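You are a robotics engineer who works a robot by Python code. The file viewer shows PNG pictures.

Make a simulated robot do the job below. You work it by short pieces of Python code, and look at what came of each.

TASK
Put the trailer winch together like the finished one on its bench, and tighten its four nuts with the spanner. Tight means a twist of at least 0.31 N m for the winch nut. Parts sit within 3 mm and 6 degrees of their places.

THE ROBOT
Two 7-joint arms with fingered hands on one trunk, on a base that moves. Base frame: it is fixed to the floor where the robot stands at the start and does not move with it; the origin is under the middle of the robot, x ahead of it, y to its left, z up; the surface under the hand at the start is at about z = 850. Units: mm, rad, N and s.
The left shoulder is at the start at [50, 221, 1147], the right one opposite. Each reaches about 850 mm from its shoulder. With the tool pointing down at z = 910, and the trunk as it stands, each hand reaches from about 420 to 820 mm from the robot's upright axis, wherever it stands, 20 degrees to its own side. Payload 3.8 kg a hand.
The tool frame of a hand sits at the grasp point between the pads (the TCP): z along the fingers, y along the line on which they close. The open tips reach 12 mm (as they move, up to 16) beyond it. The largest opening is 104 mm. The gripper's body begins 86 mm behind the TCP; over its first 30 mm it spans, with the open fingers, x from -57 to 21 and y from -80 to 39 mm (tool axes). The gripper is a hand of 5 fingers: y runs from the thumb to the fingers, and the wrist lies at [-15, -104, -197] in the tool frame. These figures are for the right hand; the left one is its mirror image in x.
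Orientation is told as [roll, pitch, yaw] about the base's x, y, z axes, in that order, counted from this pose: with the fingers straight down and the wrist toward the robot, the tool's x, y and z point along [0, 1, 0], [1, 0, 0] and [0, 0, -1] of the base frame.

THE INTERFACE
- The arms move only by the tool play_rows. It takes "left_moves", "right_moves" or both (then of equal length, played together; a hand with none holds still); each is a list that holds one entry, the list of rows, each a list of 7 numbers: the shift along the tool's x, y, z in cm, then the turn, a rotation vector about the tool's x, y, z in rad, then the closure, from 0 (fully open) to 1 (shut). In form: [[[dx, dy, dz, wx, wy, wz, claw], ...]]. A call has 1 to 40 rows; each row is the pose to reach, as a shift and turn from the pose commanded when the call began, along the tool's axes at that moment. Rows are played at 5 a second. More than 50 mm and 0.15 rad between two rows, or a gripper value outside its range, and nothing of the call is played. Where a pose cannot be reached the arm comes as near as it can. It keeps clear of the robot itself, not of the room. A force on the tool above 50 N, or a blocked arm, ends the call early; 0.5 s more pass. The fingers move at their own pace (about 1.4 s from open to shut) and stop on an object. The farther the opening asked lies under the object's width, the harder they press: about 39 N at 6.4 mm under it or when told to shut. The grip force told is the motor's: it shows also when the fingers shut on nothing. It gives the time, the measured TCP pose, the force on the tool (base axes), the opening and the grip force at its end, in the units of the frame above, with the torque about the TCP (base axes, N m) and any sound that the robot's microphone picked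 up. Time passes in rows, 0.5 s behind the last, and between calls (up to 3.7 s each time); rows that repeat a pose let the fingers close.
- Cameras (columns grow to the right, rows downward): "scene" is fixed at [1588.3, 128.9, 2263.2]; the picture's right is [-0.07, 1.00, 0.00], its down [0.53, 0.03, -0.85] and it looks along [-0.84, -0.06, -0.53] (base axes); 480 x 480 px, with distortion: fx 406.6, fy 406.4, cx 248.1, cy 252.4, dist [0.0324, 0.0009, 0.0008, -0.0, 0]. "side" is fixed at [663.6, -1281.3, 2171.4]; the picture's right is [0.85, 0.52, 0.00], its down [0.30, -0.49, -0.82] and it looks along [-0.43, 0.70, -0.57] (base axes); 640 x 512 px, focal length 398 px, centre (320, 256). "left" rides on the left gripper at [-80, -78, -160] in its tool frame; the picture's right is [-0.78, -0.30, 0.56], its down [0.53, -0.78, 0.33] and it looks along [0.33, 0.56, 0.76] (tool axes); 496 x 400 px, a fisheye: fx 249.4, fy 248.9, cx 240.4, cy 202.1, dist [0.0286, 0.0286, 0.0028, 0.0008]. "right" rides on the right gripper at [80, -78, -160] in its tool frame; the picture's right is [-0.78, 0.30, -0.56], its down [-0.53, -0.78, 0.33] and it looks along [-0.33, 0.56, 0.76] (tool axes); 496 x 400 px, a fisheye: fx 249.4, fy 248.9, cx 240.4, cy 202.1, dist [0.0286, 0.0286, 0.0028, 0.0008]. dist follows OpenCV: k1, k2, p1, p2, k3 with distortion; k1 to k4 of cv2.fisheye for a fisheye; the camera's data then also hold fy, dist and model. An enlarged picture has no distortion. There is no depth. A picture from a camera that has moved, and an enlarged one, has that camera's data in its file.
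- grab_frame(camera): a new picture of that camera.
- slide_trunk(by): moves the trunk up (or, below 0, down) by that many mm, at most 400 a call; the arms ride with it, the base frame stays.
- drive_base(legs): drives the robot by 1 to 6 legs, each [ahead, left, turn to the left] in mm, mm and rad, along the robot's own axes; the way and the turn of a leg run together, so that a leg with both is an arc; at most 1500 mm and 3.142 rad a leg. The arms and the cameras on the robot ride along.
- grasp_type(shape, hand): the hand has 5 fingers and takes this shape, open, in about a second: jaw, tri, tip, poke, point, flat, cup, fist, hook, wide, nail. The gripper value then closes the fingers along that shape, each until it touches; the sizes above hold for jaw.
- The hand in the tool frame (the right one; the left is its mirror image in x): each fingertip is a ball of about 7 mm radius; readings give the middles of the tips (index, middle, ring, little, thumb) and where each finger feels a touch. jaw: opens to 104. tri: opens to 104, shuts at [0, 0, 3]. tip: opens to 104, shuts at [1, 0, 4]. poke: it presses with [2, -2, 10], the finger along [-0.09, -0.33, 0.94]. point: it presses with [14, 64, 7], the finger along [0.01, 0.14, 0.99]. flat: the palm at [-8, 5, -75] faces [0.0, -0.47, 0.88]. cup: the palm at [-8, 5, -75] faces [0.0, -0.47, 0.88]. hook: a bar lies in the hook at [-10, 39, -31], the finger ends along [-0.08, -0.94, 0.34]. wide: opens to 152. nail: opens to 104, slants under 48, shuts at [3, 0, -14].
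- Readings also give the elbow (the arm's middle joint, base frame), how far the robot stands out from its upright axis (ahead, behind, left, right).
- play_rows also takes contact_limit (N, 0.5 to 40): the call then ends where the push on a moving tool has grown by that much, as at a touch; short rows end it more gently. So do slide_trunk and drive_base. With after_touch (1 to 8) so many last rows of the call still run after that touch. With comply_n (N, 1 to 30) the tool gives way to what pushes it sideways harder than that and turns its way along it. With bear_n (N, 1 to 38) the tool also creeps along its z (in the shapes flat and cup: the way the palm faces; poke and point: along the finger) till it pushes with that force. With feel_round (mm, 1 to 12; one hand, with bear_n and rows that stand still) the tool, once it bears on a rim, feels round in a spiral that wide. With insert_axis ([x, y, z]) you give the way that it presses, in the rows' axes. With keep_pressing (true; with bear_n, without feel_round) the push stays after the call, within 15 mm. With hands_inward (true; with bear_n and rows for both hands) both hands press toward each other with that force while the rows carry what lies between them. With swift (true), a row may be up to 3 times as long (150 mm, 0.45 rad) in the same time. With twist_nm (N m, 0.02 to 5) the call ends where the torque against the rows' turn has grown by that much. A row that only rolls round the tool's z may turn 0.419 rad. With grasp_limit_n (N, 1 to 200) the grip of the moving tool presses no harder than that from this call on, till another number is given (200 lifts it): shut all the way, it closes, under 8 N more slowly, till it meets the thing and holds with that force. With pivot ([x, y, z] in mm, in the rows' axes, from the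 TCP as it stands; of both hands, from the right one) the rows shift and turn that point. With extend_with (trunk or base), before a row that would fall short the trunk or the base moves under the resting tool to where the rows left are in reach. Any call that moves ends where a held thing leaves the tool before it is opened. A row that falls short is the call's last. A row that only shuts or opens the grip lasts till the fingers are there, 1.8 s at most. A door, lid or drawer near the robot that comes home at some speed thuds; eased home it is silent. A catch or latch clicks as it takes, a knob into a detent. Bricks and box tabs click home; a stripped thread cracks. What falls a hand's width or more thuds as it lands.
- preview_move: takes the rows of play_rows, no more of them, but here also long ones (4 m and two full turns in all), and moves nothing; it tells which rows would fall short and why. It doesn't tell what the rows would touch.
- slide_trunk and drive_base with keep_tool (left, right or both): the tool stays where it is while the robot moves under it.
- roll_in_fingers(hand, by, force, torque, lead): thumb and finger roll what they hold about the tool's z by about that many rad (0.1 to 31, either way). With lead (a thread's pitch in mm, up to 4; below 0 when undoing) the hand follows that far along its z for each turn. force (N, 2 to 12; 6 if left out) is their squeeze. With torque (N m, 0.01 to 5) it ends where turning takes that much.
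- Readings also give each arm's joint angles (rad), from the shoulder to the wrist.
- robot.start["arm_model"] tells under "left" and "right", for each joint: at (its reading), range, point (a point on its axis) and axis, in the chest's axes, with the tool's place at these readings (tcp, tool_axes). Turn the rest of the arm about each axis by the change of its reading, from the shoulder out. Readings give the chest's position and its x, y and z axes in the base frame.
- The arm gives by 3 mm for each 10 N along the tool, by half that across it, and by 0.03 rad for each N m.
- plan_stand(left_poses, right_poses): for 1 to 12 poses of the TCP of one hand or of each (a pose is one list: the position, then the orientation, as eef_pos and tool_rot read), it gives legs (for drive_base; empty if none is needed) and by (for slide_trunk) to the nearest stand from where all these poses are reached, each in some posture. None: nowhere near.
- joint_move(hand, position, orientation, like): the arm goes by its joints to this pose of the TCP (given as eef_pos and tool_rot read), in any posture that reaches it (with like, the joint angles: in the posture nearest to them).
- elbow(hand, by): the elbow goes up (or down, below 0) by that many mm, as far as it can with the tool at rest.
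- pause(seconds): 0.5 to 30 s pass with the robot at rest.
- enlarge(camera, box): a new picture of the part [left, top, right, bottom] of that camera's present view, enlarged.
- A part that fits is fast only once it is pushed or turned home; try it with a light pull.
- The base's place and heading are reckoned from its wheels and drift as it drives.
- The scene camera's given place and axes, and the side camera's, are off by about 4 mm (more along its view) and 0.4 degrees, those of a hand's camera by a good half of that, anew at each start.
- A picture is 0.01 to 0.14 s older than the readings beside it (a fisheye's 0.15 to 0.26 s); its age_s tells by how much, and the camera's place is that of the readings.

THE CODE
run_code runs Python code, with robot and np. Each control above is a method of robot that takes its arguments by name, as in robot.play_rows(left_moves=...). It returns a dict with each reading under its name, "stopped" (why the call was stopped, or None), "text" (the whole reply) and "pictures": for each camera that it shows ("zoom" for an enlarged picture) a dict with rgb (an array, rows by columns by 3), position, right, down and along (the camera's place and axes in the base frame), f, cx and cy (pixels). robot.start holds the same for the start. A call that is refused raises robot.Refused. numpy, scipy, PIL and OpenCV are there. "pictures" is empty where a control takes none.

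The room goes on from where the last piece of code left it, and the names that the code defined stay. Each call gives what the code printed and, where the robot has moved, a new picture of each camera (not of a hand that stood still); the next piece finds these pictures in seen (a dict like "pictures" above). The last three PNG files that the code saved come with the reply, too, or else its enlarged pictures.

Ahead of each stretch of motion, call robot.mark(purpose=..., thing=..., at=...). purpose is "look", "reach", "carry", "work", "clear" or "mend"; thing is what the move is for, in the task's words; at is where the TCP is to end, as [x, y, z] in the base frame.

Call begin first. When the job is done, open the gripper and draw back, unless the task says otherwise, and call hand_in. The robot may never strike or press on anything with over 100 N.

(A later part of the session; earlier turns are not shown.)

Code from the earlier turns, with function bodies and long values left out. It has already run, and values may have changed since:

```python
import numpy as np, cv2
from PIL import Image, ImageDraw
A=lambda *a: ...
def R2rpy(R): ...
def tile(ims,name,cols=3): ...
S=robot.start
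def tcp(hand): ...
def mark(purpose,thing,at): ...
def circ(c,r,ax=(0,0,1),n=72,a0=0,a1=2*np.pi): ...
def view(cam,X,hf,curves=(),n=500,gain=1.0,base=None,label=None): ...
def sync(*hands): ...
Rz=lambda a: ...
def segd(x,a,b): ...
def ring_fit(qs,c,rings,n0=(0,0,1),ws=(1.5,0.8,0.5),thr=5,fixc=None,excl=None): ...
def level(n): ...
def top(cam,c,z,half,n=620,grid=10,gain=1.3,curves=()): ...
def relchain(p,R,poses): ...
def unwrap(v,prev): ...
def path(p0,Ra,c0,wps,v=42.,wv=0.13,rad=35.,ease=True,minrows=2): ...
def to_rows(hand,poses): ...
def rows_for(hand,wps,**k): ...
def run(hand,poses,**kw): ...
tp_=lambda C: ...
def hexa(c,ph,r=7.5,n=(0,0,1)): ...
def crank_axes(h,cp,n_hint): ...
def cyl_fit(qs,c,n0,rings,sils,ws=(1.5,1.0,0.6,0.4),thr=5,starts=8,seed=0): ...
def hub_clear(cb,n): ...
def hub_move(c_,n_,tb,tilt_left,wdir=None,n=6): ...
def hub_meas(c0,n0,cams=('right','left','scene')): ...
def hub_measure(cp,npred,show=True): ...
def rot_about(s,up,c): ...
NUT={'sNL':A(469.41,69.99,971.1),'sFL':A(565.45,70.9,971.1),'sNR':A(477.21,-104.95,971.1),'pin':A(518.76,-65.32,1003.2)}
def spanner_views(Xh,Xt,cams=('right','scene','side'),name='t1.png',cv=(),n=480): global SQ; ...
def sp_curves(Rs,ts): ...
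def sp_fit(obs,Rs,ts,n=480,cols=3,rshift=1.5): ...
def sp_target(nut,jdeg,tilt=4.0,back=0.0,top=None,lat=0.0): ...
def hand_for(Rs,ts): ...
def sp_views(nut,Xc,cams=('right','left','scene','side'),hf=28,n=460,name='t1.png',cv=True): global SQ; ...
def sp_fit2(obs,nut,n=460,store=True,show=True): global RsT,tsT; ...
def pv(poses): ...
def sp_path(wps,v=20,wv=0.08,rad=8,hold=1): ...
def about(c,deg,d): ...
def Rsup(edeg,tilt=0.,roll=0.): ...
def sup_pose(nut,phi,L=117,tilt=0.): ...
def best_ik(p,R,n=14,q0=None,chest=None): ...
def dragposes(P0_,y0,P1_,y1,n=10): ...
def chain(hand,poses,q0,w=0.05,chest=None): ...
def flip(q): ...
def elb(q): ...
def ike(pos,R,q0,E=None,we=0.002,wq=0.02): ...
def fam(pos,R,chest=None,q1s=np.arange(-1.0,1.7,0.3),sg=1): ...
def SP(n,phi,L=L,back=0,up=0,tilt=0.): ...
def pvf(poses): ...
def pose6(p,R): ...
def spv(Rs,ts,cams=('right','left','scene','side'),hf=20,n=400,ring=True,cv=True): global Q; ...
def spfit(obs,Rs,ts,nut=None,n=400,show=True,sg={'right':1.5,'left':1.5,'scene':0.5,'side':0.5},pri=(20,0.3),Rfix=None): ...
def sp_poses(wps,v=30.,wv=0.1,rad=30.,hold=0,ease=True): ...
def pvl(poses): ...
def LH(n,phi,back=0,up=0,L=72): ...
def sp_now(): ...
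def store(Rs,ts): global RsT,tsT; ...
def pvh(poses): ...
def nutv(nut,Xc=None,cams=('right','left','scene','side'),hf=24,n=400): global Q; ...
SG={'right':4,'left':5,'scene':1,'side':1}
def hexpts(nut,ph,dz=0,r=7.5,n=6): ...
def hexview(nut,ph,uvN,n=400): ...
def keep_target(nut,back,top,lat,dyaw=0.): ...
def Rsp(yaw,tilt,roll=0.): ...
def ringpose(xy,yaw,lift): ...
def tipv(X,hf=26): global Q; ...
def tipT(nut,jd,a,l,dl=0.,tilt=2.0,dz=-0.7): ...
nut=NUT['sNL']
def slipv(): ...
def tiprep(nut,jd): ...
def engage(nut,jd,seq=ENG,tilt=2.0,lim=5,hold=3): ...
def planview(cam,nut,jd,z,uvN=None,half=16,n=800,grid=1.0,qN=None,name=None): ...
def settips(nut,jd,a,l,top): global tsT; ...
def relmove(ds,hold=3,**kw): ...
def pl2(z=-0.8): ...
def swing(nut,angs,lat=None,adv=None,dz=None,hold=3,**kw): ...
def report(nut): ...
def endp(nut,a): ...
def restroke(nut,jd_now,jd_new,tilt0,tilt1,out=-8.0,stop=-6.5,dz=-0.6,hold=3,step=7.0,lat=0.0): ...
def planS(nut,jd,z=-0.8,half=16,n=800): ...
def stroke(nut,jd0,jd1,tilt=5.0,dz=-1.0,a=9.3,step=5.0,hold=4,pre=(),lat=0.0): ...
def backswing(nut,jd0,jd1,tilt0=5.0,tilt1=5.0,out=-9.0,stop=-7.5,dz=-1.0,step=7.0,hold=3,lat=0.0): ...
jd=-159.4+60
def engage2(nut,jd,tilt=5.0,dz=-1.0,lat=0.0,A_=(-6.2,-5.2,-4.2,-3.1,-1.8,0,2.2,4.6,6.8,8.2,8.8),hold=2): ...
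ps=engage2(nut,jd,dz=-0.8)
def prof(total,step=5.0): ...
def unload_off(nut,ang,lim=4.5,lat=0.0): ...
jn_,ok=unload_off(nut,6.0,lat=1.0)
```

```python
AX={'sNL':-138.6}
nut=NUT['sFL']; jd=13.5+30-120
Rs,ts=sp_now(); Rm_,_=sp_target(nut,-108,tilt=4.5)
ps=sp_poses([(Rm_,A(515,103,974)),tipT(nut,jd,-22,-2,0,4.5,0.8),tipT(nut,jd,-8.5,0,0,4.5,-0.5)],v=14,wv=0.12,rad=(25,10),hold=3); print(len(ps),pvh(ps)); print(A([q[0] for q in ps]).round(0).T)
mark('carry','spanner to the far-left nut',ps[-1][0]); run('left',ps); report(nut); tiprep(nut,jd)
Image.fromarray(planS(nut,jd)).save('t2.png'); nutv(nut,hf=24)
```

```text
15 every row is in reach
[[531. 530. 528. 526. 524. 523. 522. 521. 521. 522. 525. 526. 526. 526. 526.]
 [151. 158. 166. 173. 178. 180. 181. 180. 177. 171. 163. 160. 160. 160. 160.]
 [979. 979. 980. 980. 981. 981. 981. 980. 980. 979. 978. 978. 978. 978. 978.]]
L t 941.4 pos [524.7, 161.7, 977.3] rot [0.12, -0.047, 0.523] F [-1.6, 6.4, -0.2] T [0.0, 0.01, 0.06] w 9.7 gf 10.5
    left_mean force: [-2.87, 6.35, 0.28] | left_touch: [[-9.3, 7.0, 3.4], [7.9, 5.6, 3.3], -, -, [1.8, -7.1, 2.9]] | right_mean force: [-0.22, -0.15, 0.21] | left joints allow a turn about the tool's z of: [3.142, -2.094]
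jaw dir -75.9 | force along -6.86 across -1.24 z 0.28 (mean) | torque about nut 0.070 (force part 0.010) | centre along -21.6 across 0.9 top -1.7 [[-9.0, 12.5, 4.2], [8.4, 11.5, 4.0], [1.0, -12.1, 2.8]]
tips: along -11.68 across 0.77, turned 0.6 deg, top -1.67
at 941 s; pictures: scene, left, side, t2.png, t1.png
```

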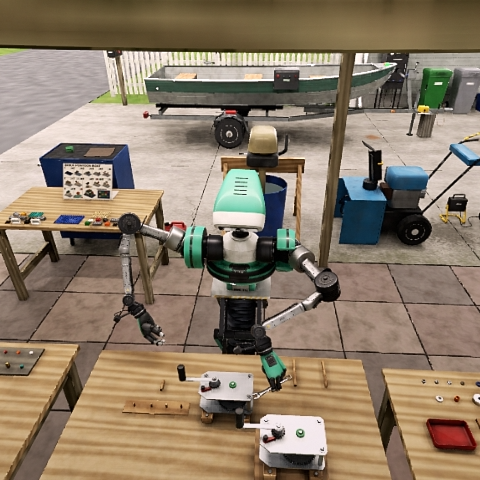

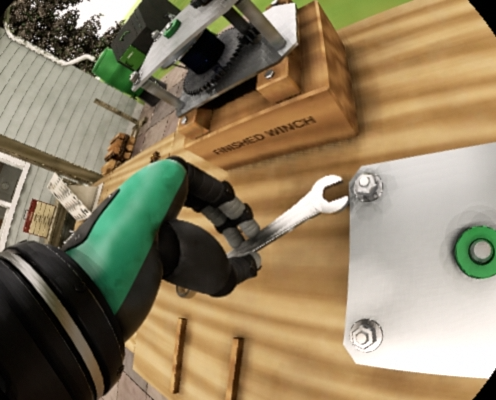

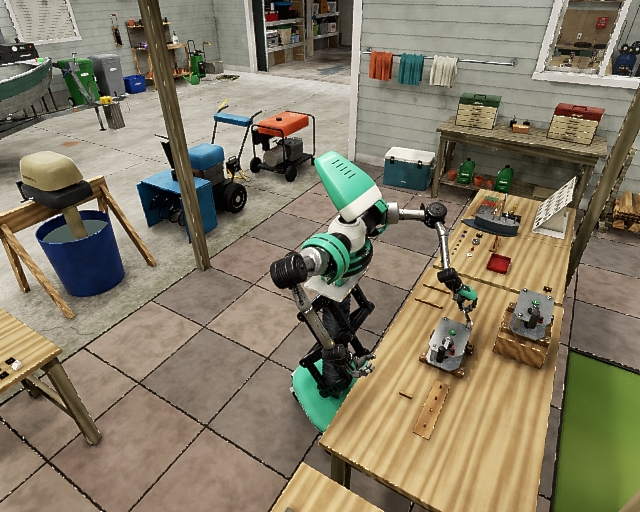

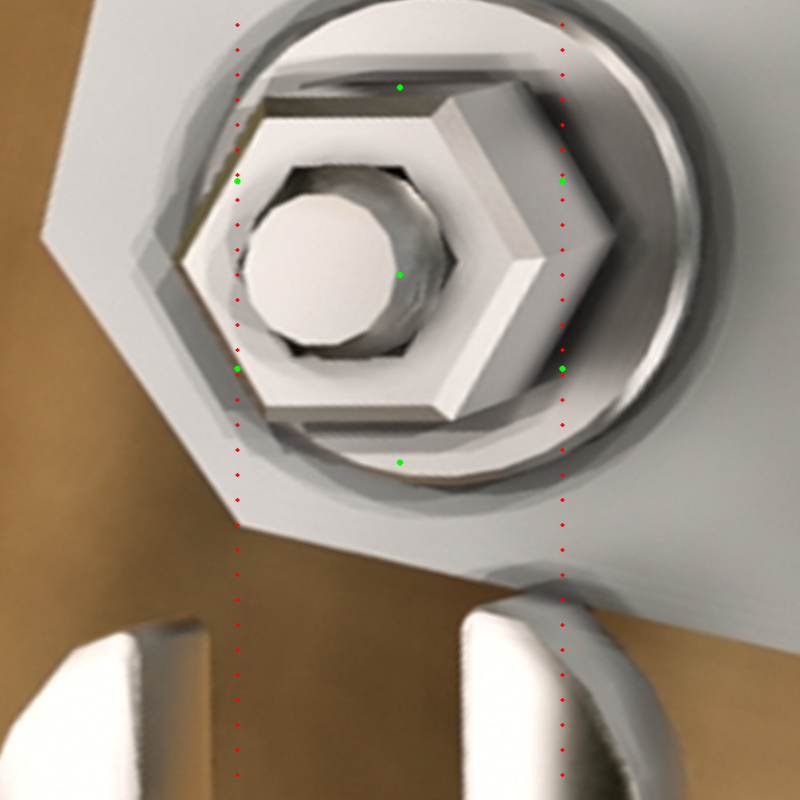

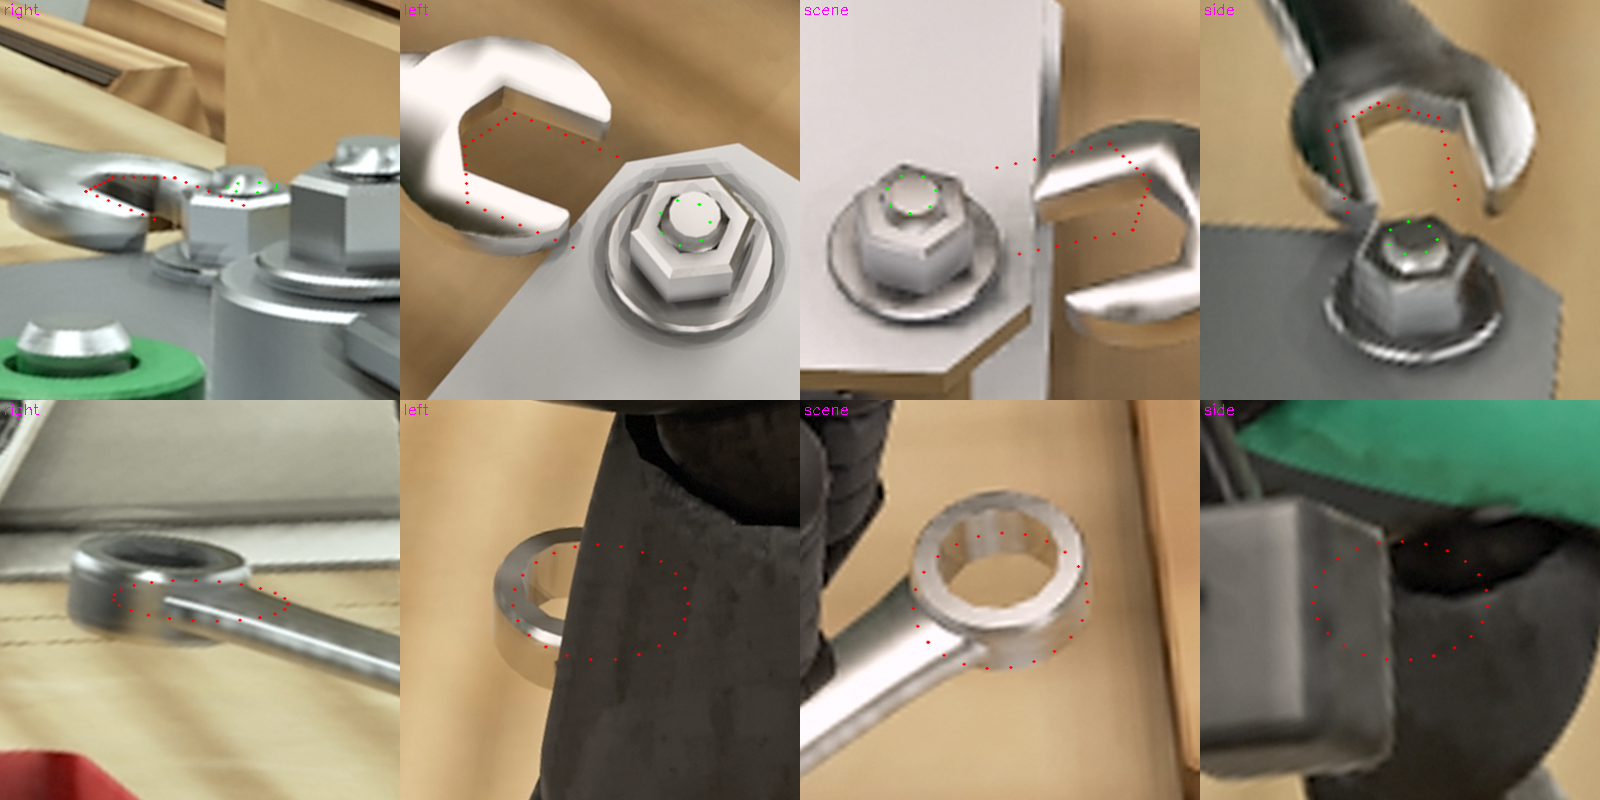

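```python
import inspect
nutv(nut,hf=24); tiprep(nut,jd)
```

```text
tips: along -11.68 across 0.77, turned 0.6 deg, top -1.67
at 941 s; pictures: t1.png
```

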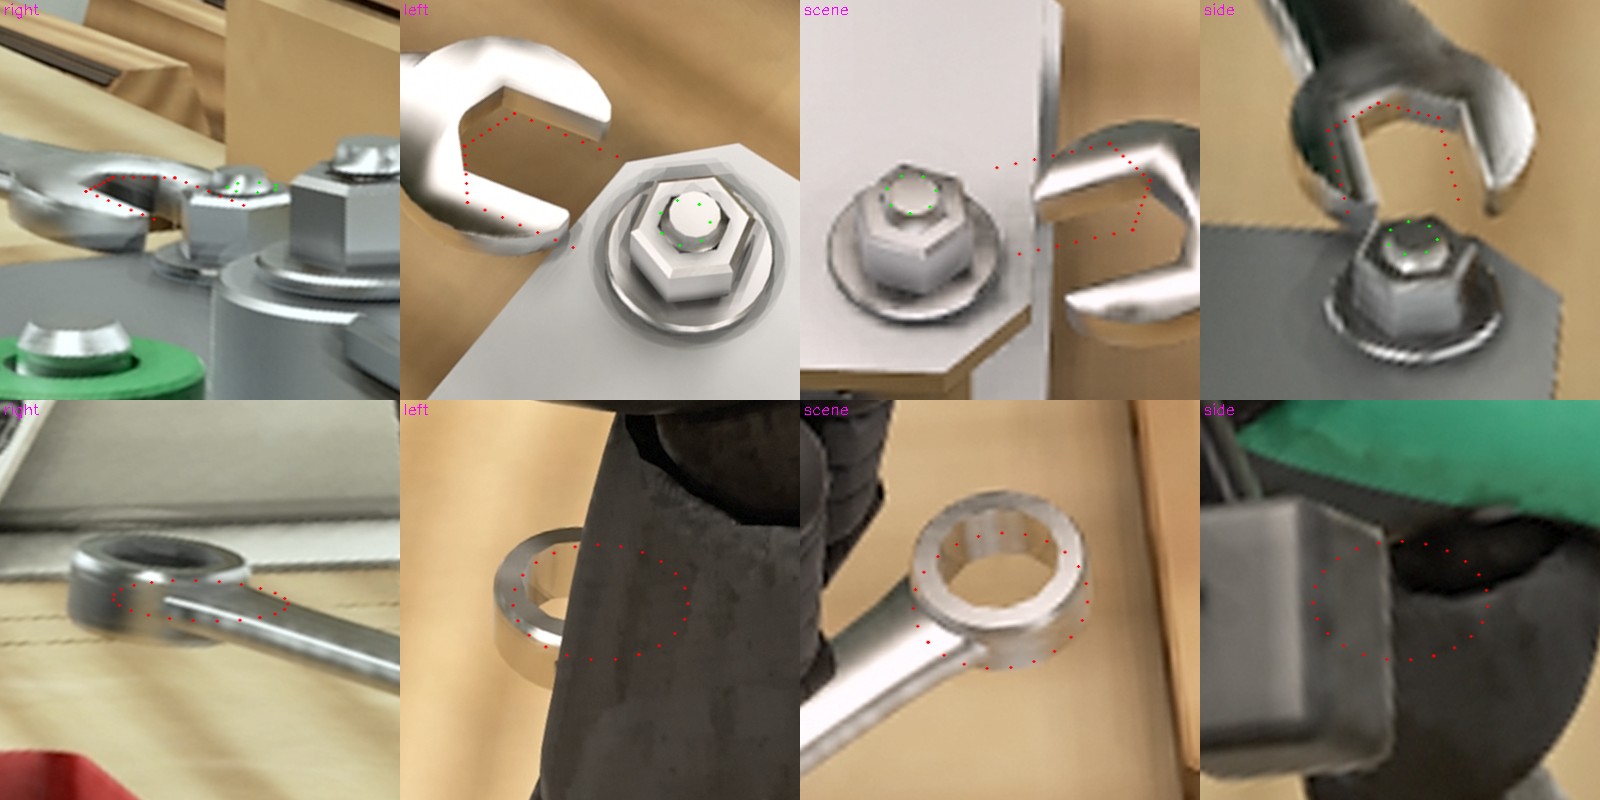

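```python
p,R=tcp('left'); j=np.radians(jd); u=A(np.cos(j),np.sin(j),0)
mark('mend','spanner',p-5*u+[0,0,6])
relmove([(-2,0,0),(-4,0,0),(-5,0,1.5),(-5,0,4),(-5,0,6)],hold=3)
nutv(nut,hf=24)
```

```text
L t 943.1 pos [525.9, 164.3, 984.0] rot [0.117, -0.046, 0.517] F [0.2, -0.2, -0.1] T [0.01, 0.01, -0.02] w 8.6 gf 9.6
    left_mean force: [-0.01, 0.25, -0.84] | left_touch: [[-9.4, 7.2, 3.4], [8.5, 4.7, 4.0], -, -, [-1.6, -6.7, 2.5]] | right_mean force: [0.08, -0.16, -0.12] | left joints allow a turn about the tool's z of: [3.142, -2.094]
mean force along -0.25 across 0.05 z -0.84 [[-9.0, 12.5, 4.2], [7.8, 10.0, 4.7], [25.4, -4.3, -65.5], [36.1, -6.2, -70.5], [-1.6, -13.2, 3.0]]
tips: along -13.20 across 0.79, turned 0.2 deg, top 5.57
at 943 s; pictures: scene, left, side, t1.png
```

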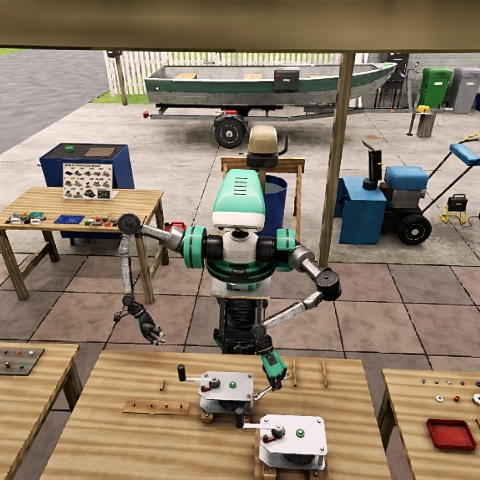

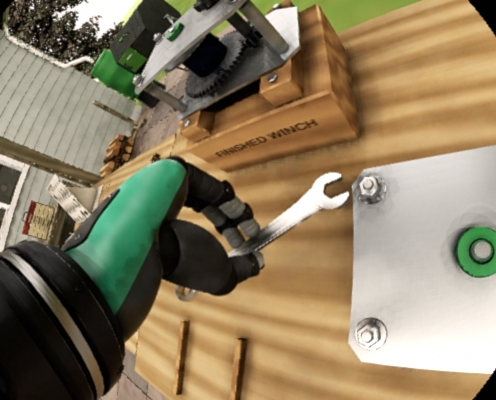

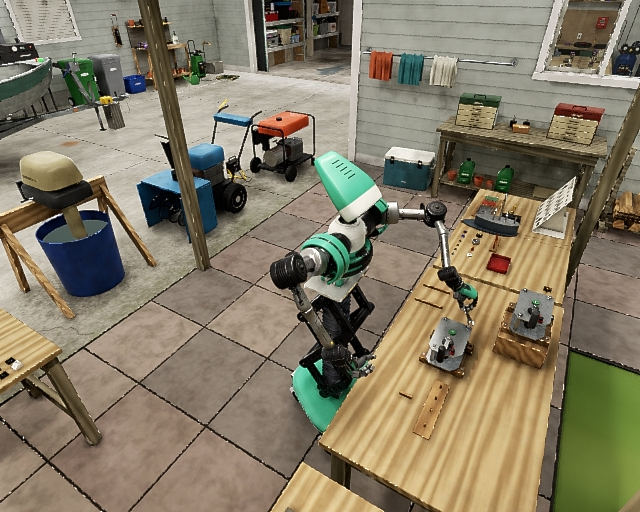

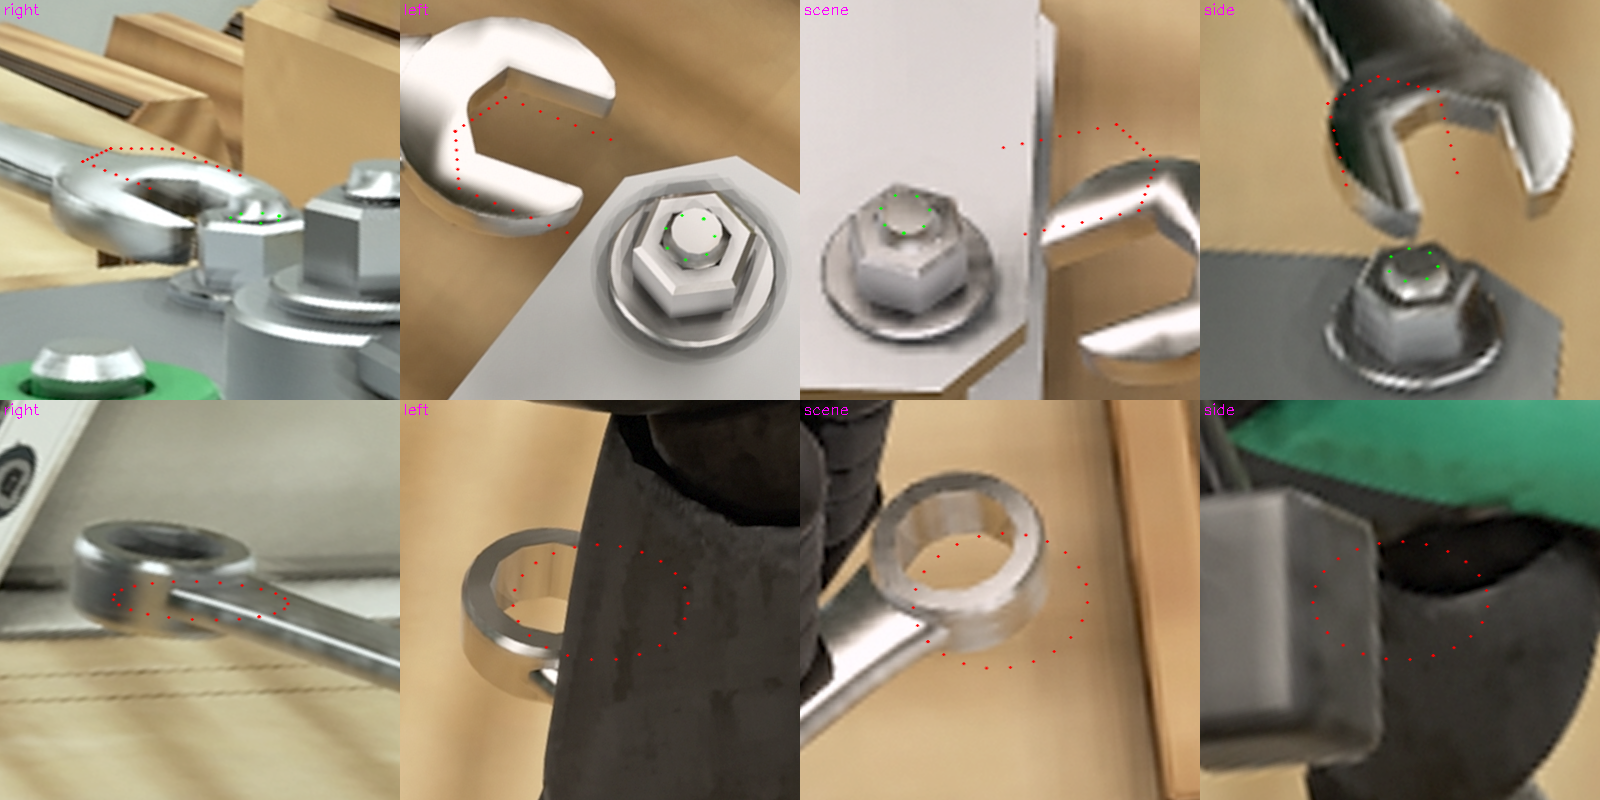

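```python
obs={'left':{'A':(614,92),'B':(579,186),'C':(507,67),'D':(474,152),'E':(467,104),'N':(696,230),'R':(548,585)},
'scene':{'B':(1042,233),'D':(1160,193),'A':(1080,340),'N':(906,212),'R':(958,537)},
'side':{'B':(1419,209),'D':(1391,120),'E':(1437,90),'C':(1507,103),'A':(1533,192),'N':(1415,266)},
'right':{'B':(193,228),'D':(122,192),'N':(255,201),'R':(166,543)}}
Rs_,ts_=spfit(obs,*sp_now(),nut=nut,sg=SG); store(Rs_,ts_); tiprep(nut,jd); slipv()
```

```text
jaw at [567.64  99.05 968.9 ] jaw dir,tilt(down+),roll [-70.23   9.15  -2.06] shank [-55.03   9.37   0.4 ] sd deg [0.77 1.35 0.29]
 res [8.4 1.2 1.7 0.7 5.6 1.1 2.  4.7 5.8 6.4 0.9 1.  1.4 1.1 0.9 4.8 2.2 3.  1.9 2.7 0.4 2.6] view shifts [ 0.8 -0.7  0.3 -0.3  0.7 -0.5 -0.  -1.9]
 along -25.75 across 11.58 top above nut top -2.20
in hand: jaw [-78.81   3.41   6.23] ZYX [ 4.91  3.02 -2.86] pinch in spanner [-73.59   2.6   -1.12]
tips: along -17.05 across 9.78, turned 6.3 deg, top -2.20
at 943 s; pictures: t2.png, t3.png
```

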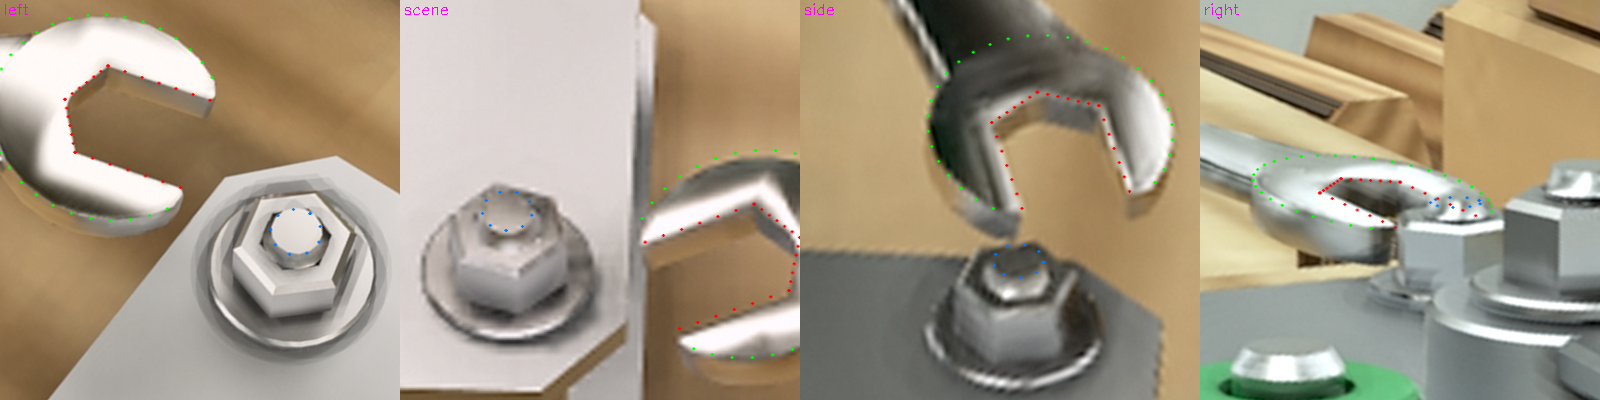

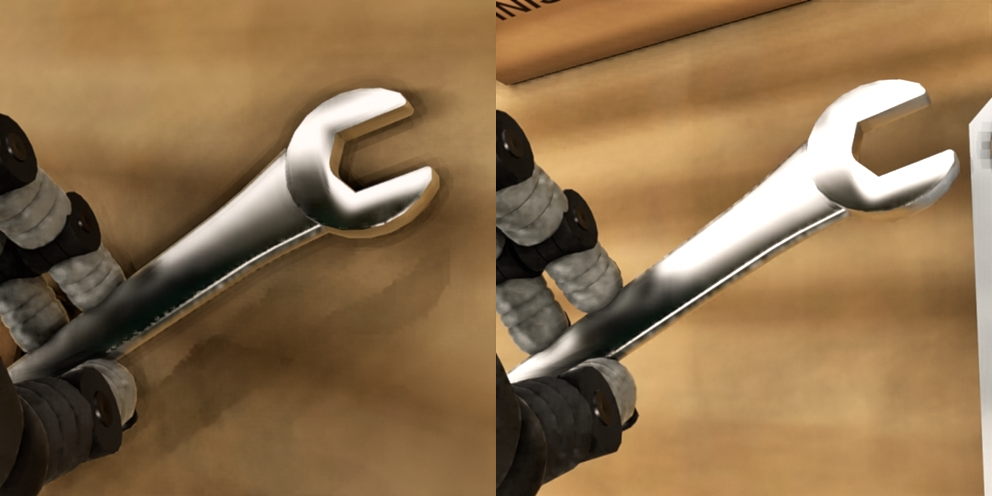

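```python
ps=sp_poses([tipT(nut,jd,-15.5,6.5,4,7.0,1.8),tipT(nut,jd,-8.5,0,0,5.0,1.0)],v=4.0,wv=0.04,rad=4,hold=3)
print(len(ps),ps[-1][0],R2rpy(ps[-1][1]))
mark('reach','far-left nut',ps[-1][0])
run('left',ps,contact_limit=3); sync('left'); tiprep(nut,jd); nutv(nut,hf=22)
```

```text
9 [526.39 159.37 981.05] [ 0.04 -0.07  0.41]
L t 945.1 pos [525.9, 159.5, 981.1] rot [0.038, -0.068, 0.403] F [-0.3, 0.5, -1.4] T [-0.01, 0.01, 0.0] w 8.6 gf 10.6
    left_mean force: [-0.05, -0.06, -0.6] | left_touch: [[-8.9, 7.3, 5.4], [7.8, 5.4, 4.3], -, -, [-0.9, -6.8, 3.3]] | right_mean force: [-0.02, 0.31, -0.24] | left joints allow a turn about the tool's z of: [1.047, -1.92]
tips: along -8.11 across -0.24, turned -0.2 deg, top 0.11
at 945 s; pictures: scene, left, side, t1.png
```

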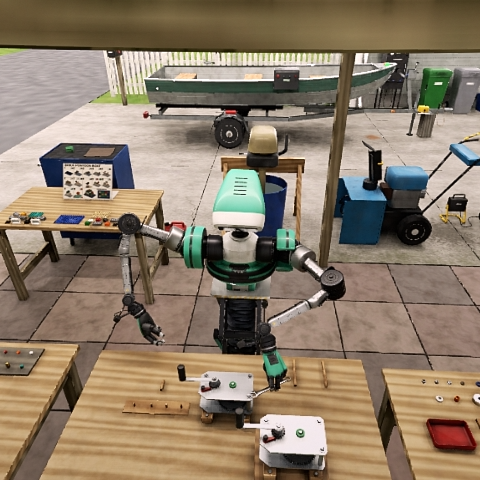

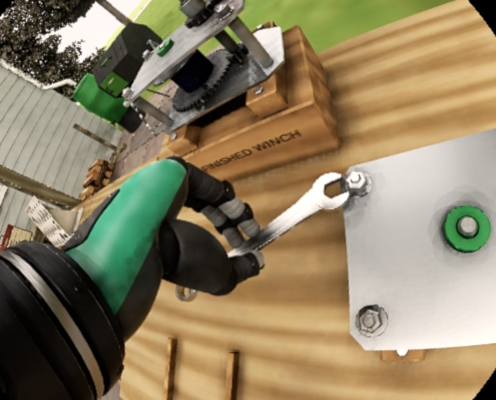

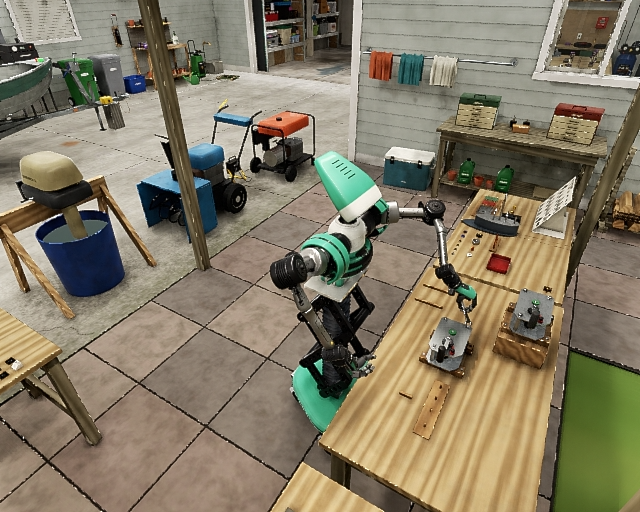

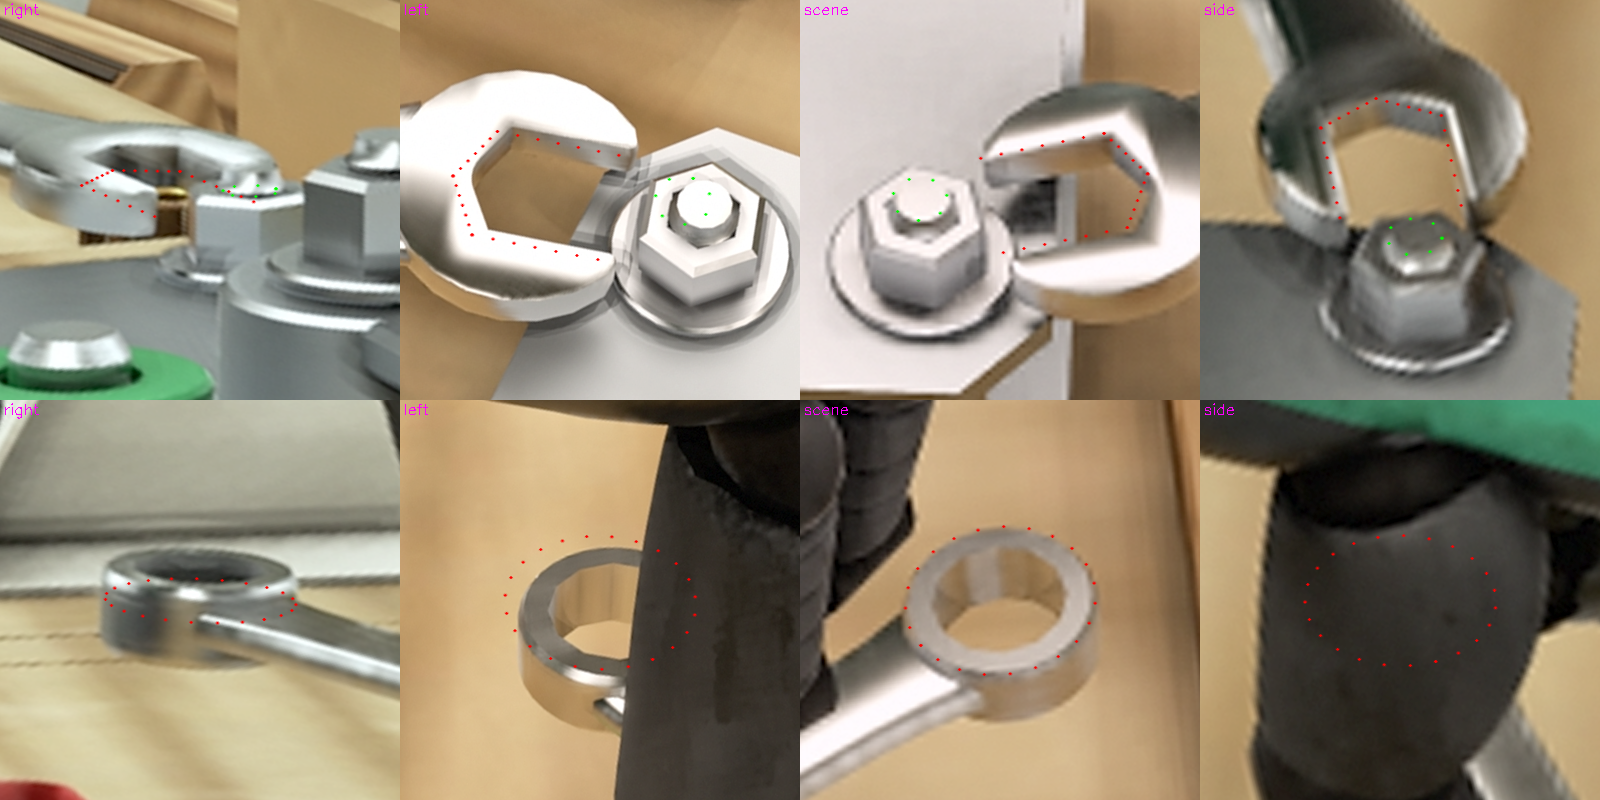

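```python
obs={'left':{'A':(636,149),'B':(615,253),'C':(511,125),'D':(488,229),'E':(472,173),'N':(704,205),'R':(609,610)},
'scene':{'B':(984,159),'D':(1114,133),'E':(1150,176),'C':(1134,230),'A':(1012,259),'N':(921,199),'R':(1000,599)},
'side':{'B':(1345,216),'D':(1324,123),'E':(1379,95),'C':(1450,110),'A':(1472,204),'N':(1415,244)},
'right':{'B':(155,194),'D':(84,163),'N':(250,178),'R':(200,571)}}
Rs_,ts_=spfit(obs,*sp_now(),nut=nut,sg=SG); store(Rs_,ts_); tiprep(nut,jd)
```

```text
jaw at [561.62  89.14 972.07] jaw dir,tilt(down+),roll [-76.23   4.99  -0.48] shank [-61.18   4.95   0.83] sd deg [0.42 0.77 0.24]
 res [1.4 0.3 1.7 1.  2.7 0.4 4.3 1.4 2.  2.  0.4 1.9 1.  1.3 0.7 1.1 1.1 1.7 2.3 0.4 2.  0.5 0.2 1.5] view shifts [ 2.3  0.6  0.1  0.3  0.   0.8 -0.  -1.4]
 along -18.62 across 0.62 top above nut top 0.97
in hand: jaw [-78.36   4.29   5.45] ZYX [ 5.38  3.22 -3.29] pinch in spanner [-73.16   2.36  -2.13]
tips: along -8.67 across 0.58, turned 0.3 deg, top 0.97
at 945 s; pictures: t2.png
```

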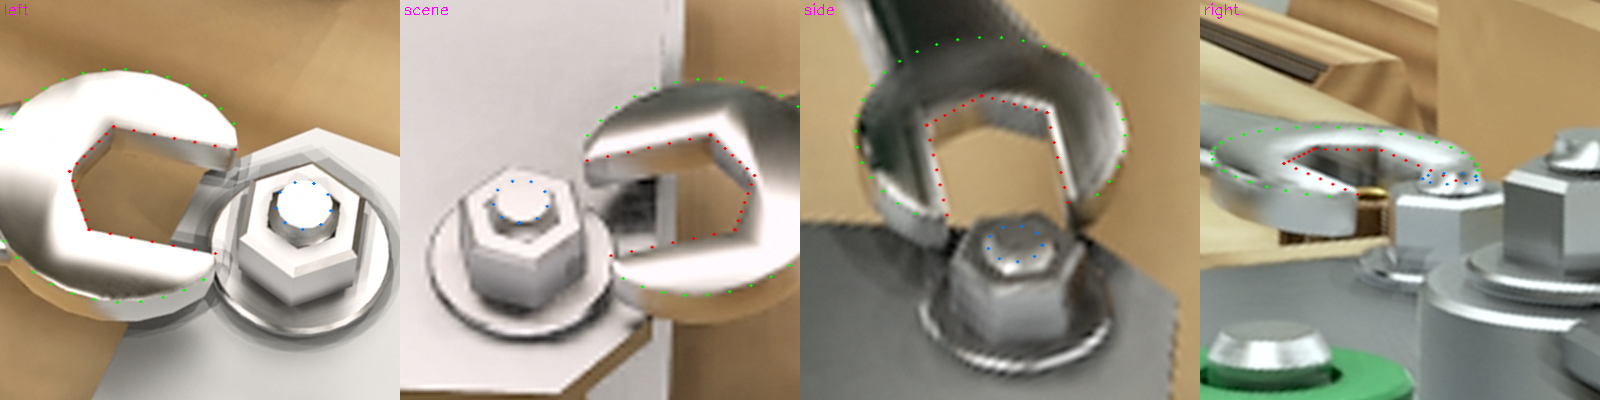

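```python
ps=engage2(nut,jd,dz=-0.8,A_=(-7.4,-6.2,-5.2,-4.2,-3.1,-1.8,0,2.2,4.6,6.8,8.2,8.8))
mark('reach','far-left nut',ps[-1][0])
run('left',ps,contact_limit=4.5); report(nut); tiprep(nut,jd); nutv(nut,hf=22)
```

```text
L t 948.2 pos [529.6, 142.7, 979.2] rot [0.038, -0.076, 0.402] F [0.8, 0.8, -1.0] T [0.02, 0.01, -0.01] w 9.0 gf 9.9
    left_mean force: [-0.11, 0.14, -0.82] | left_touch: [[-8.9, 7.6, 3.5], [7.9, 5.1, 4.0], -, -, [0.3, -6.6, 3.2]] | right_mean force: [0.25, 0.02, -0.26] | left joints allow a turn about the tool's z of: [1.047, -1.92]
jaw dir -76.2 | force along -0.16 across -0.07 z -0.82 (mean) | torque about nut -0.007 (force part 0.003) | centre along -2.5 across 0.7 top -0.3 [[-9.0, 12.5, 4.2], [9.4, 9.6, 4.5], [-1.1, -12.0, 2.8]]
tips: along 7.49 across 0.74, turned 0.3 deg, top -0.27
at 948 s; pictures: scene, left, side, t1.png
```

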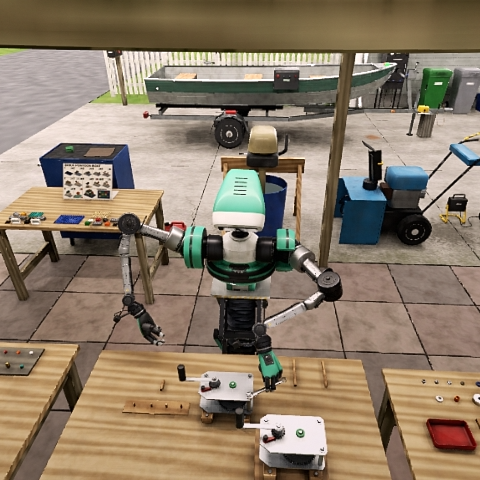

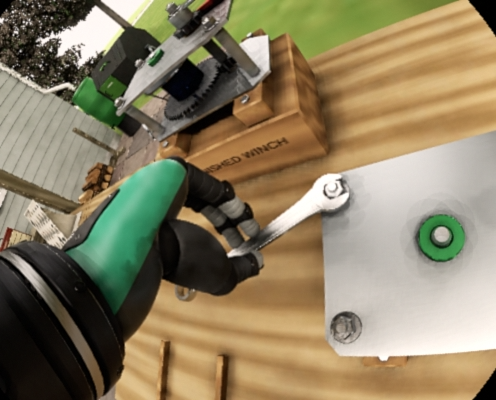

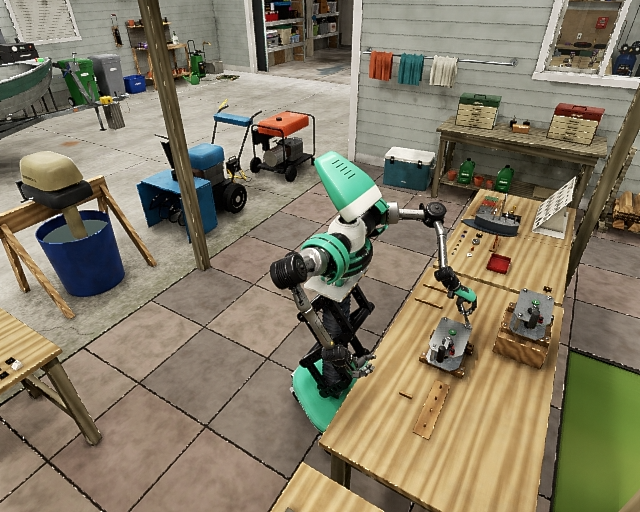

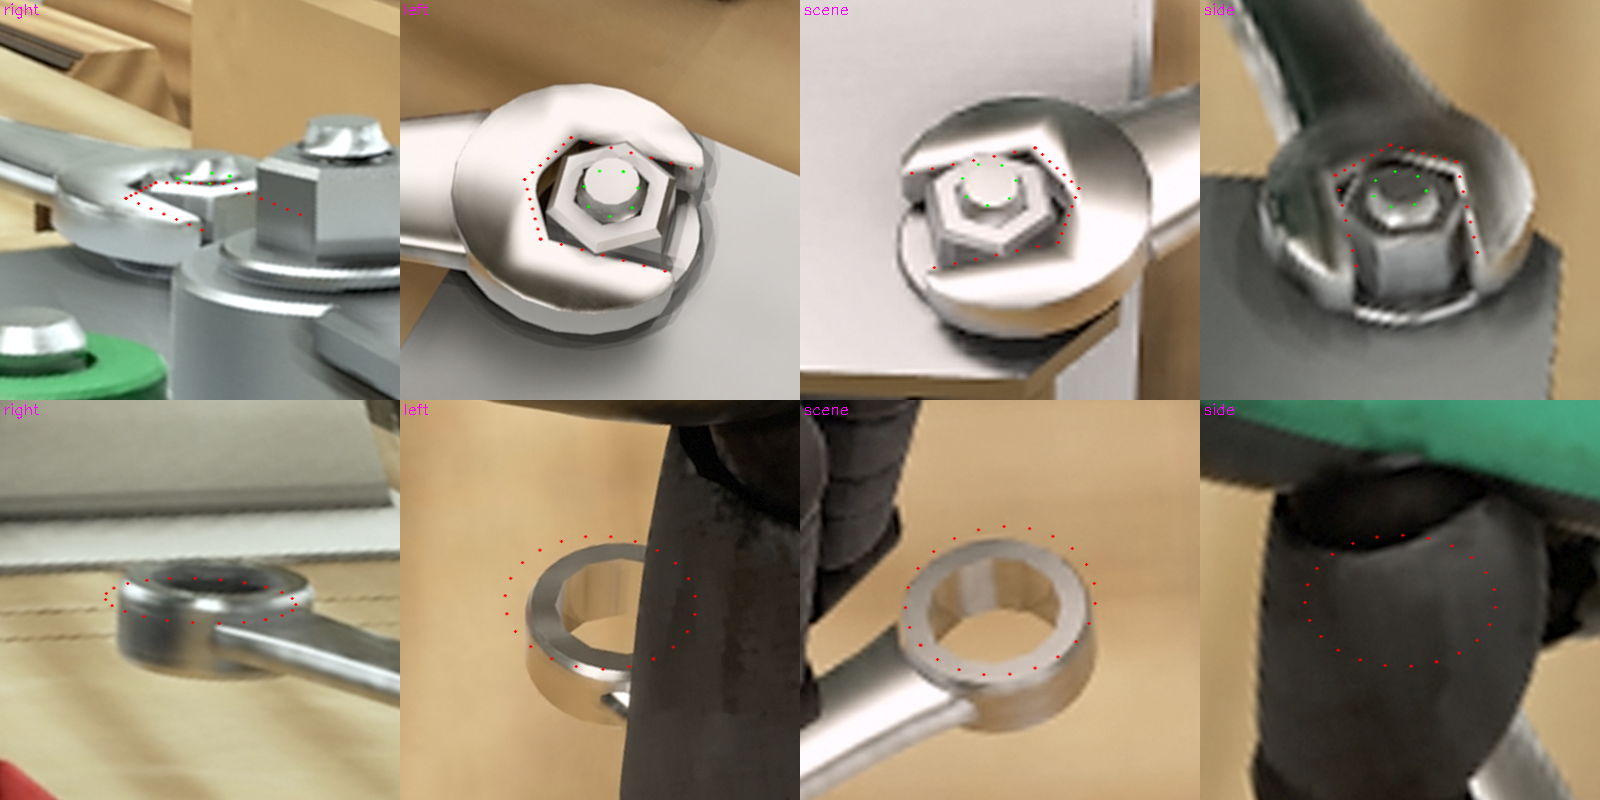

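```python
mark('work','far-left nut',endp(nut,-66))
jn=swing(nut,prof(-66),adv=[0.3,0.6,0.9],contact_limit=8,hold=5); nutv(nut,hf=22)
```

```text
L t 953.3 pos [615.9, 131.6, 978.4] rot [0.041, -0.078, -0.754] F [2.3, 2.0, -0.7] T [0.02, -0.03, -0.02] w 8.9 gf 10.5
    left_mean force: [1.7, 1.87, -0.57] | left_touch: [[-8.6, 7.3, 4.8], [10.0, 5.6, 3.4], -, -, [-0.1, -7.3, 3.3]] | right_mean force: [0.35, -0.09, 0.43] | left joints allow a turn about the tool's z of: [0.873, 0.0]
jaw dir -142.4 | force along -2.49 across -0.45 z -0.57 (mean) | torque about nut -0.028 (force part -0.008) | centre along -1.5 across 0.2 top -0.7 [[-9.0, 12.5, 4.2], [8.2, 11.1, 3.5], [-1.0, -11.6, 2.6]]
at 953 s; pictures: scene, left, side, t1.png
```

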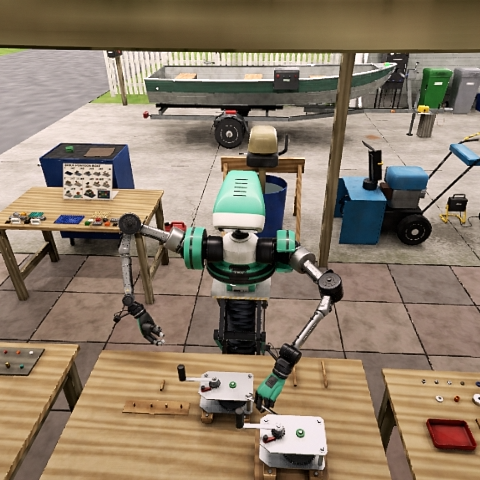

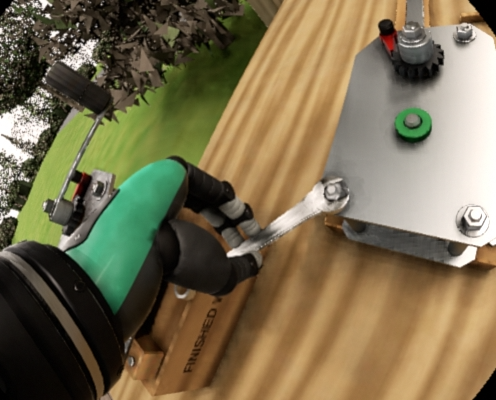

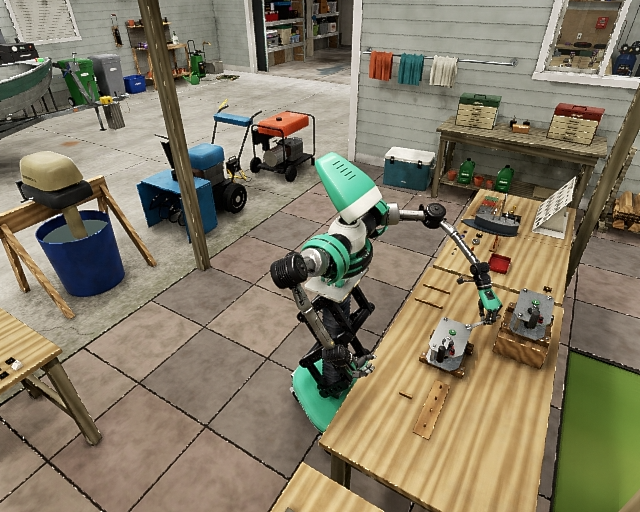

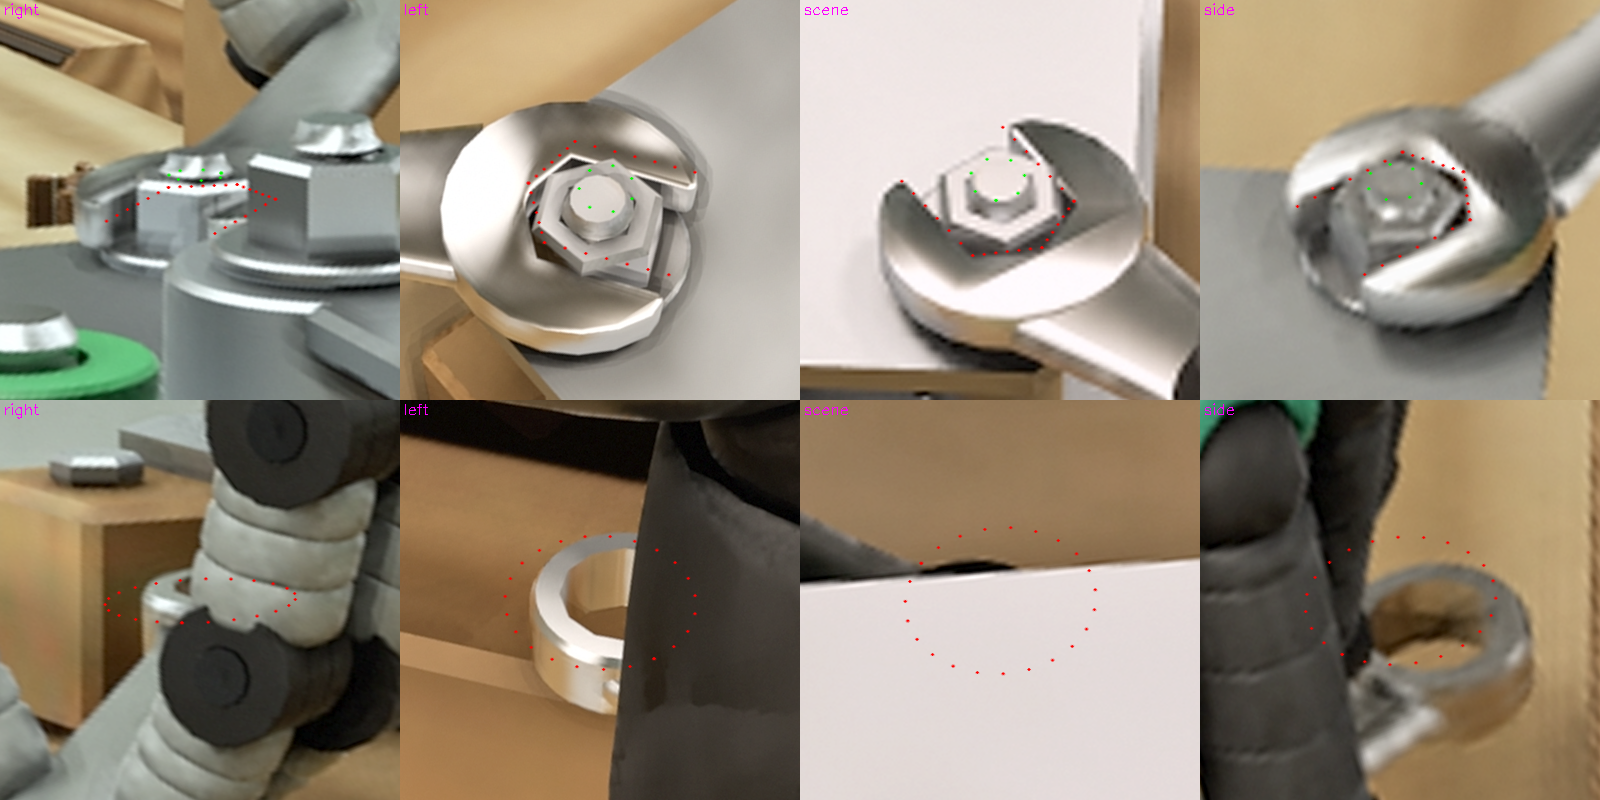

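```python
print(S['text'])
ims=[]
for k in ['sNL','sFL','sNR','pin']:
    im,q=view('right',NUT[k]-[0,0,3],14,[circ(NUT[k]+[0,0,2.6],3,n=8)],n=400,gain=1.3); ims.append(im)
for k in ['sNL','sFL','sNR','pin']:
    im,q=view('left',NUT[k]-[0,0,3],14,[],n=400,gain=1.3); ims.append(im)
tile(ims,'t1.png',4)
```

```text
time: 953.3
left_eef_pos: [615.9, 131.6, 978.4]
left_tool_rot: [0.041, -0.078, -0.754]
left_wrist_force: [2.3, 2.0, -0.7]
left_mean force: [1.7, 1.87, -0.57]
left_wrist_torque: [0.02, -0.03, -0.02]
left_gripper_width: 8.9
left_gripper_force: 10.5
left_shape: tri
left_fingertips: [[-9.0, 12.5, 4.2], [8.2, 11.1, 3.5], [25.4, -4.3, -65.5], [36.1, -6.2, -70.5], [-1.0, -11.6, 2.6]]
left_touch: [[-8.6, 7.3, 4.8], [10.0, 5.6, 3.4], -, -, [-0.1, -7.3, 3.3]]
left_joint angles: [1.599, 0.674, -1.888, 1.323, 1.735, -0.536, -0.185]
left_elbow: [263.2, 383.1, 1268.0]
right_eef_pos: [306.5, -322.5, 984.5]
right_tool_rot: [0.001, 1.357, -2.0]
right_wrist_force: [0.3, -0.6, 0.5]
right_mean force: [0.35, -0.09, 0.43]
right_wrist_torque: [-0.02, 0.02, 0.0]
right_gripper_width: 29.3
right_gripper_force: 0.1
right_shape: tri
right_fingertips: [[8.6, 21.1, 4.1], [-9.1, 23.6, 3.9], [-24.3, -6.7, -55.9], [-35.8, -6.9, -62.1], [-0.9, -23.0, 3.4]]
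right_joint angles: [-0.089, 2.145, -0.831, 2.122, 0.148, 0.557, -2.314]
right_elbow: [55.4, -476.5, 1415.5]
left joints allow a turn about the tool's z of: [0.873, 0.0]
trunk travel left (down, up): [-353.0, 103.0]
robot x, y, heading: [-2.0, -3.8, -0.0]
stands out: [669.0, 316.0, 456.0, 542.0]
chest position: [-20.9, 0.8, 1278.0]
chest axes: [[0.9995, 0.0, -0.0326], [0.0, 1.0, -0.0003], [0.0326, 0.0003, 0.9995]]
at 953 s; pictures: t1.png
```

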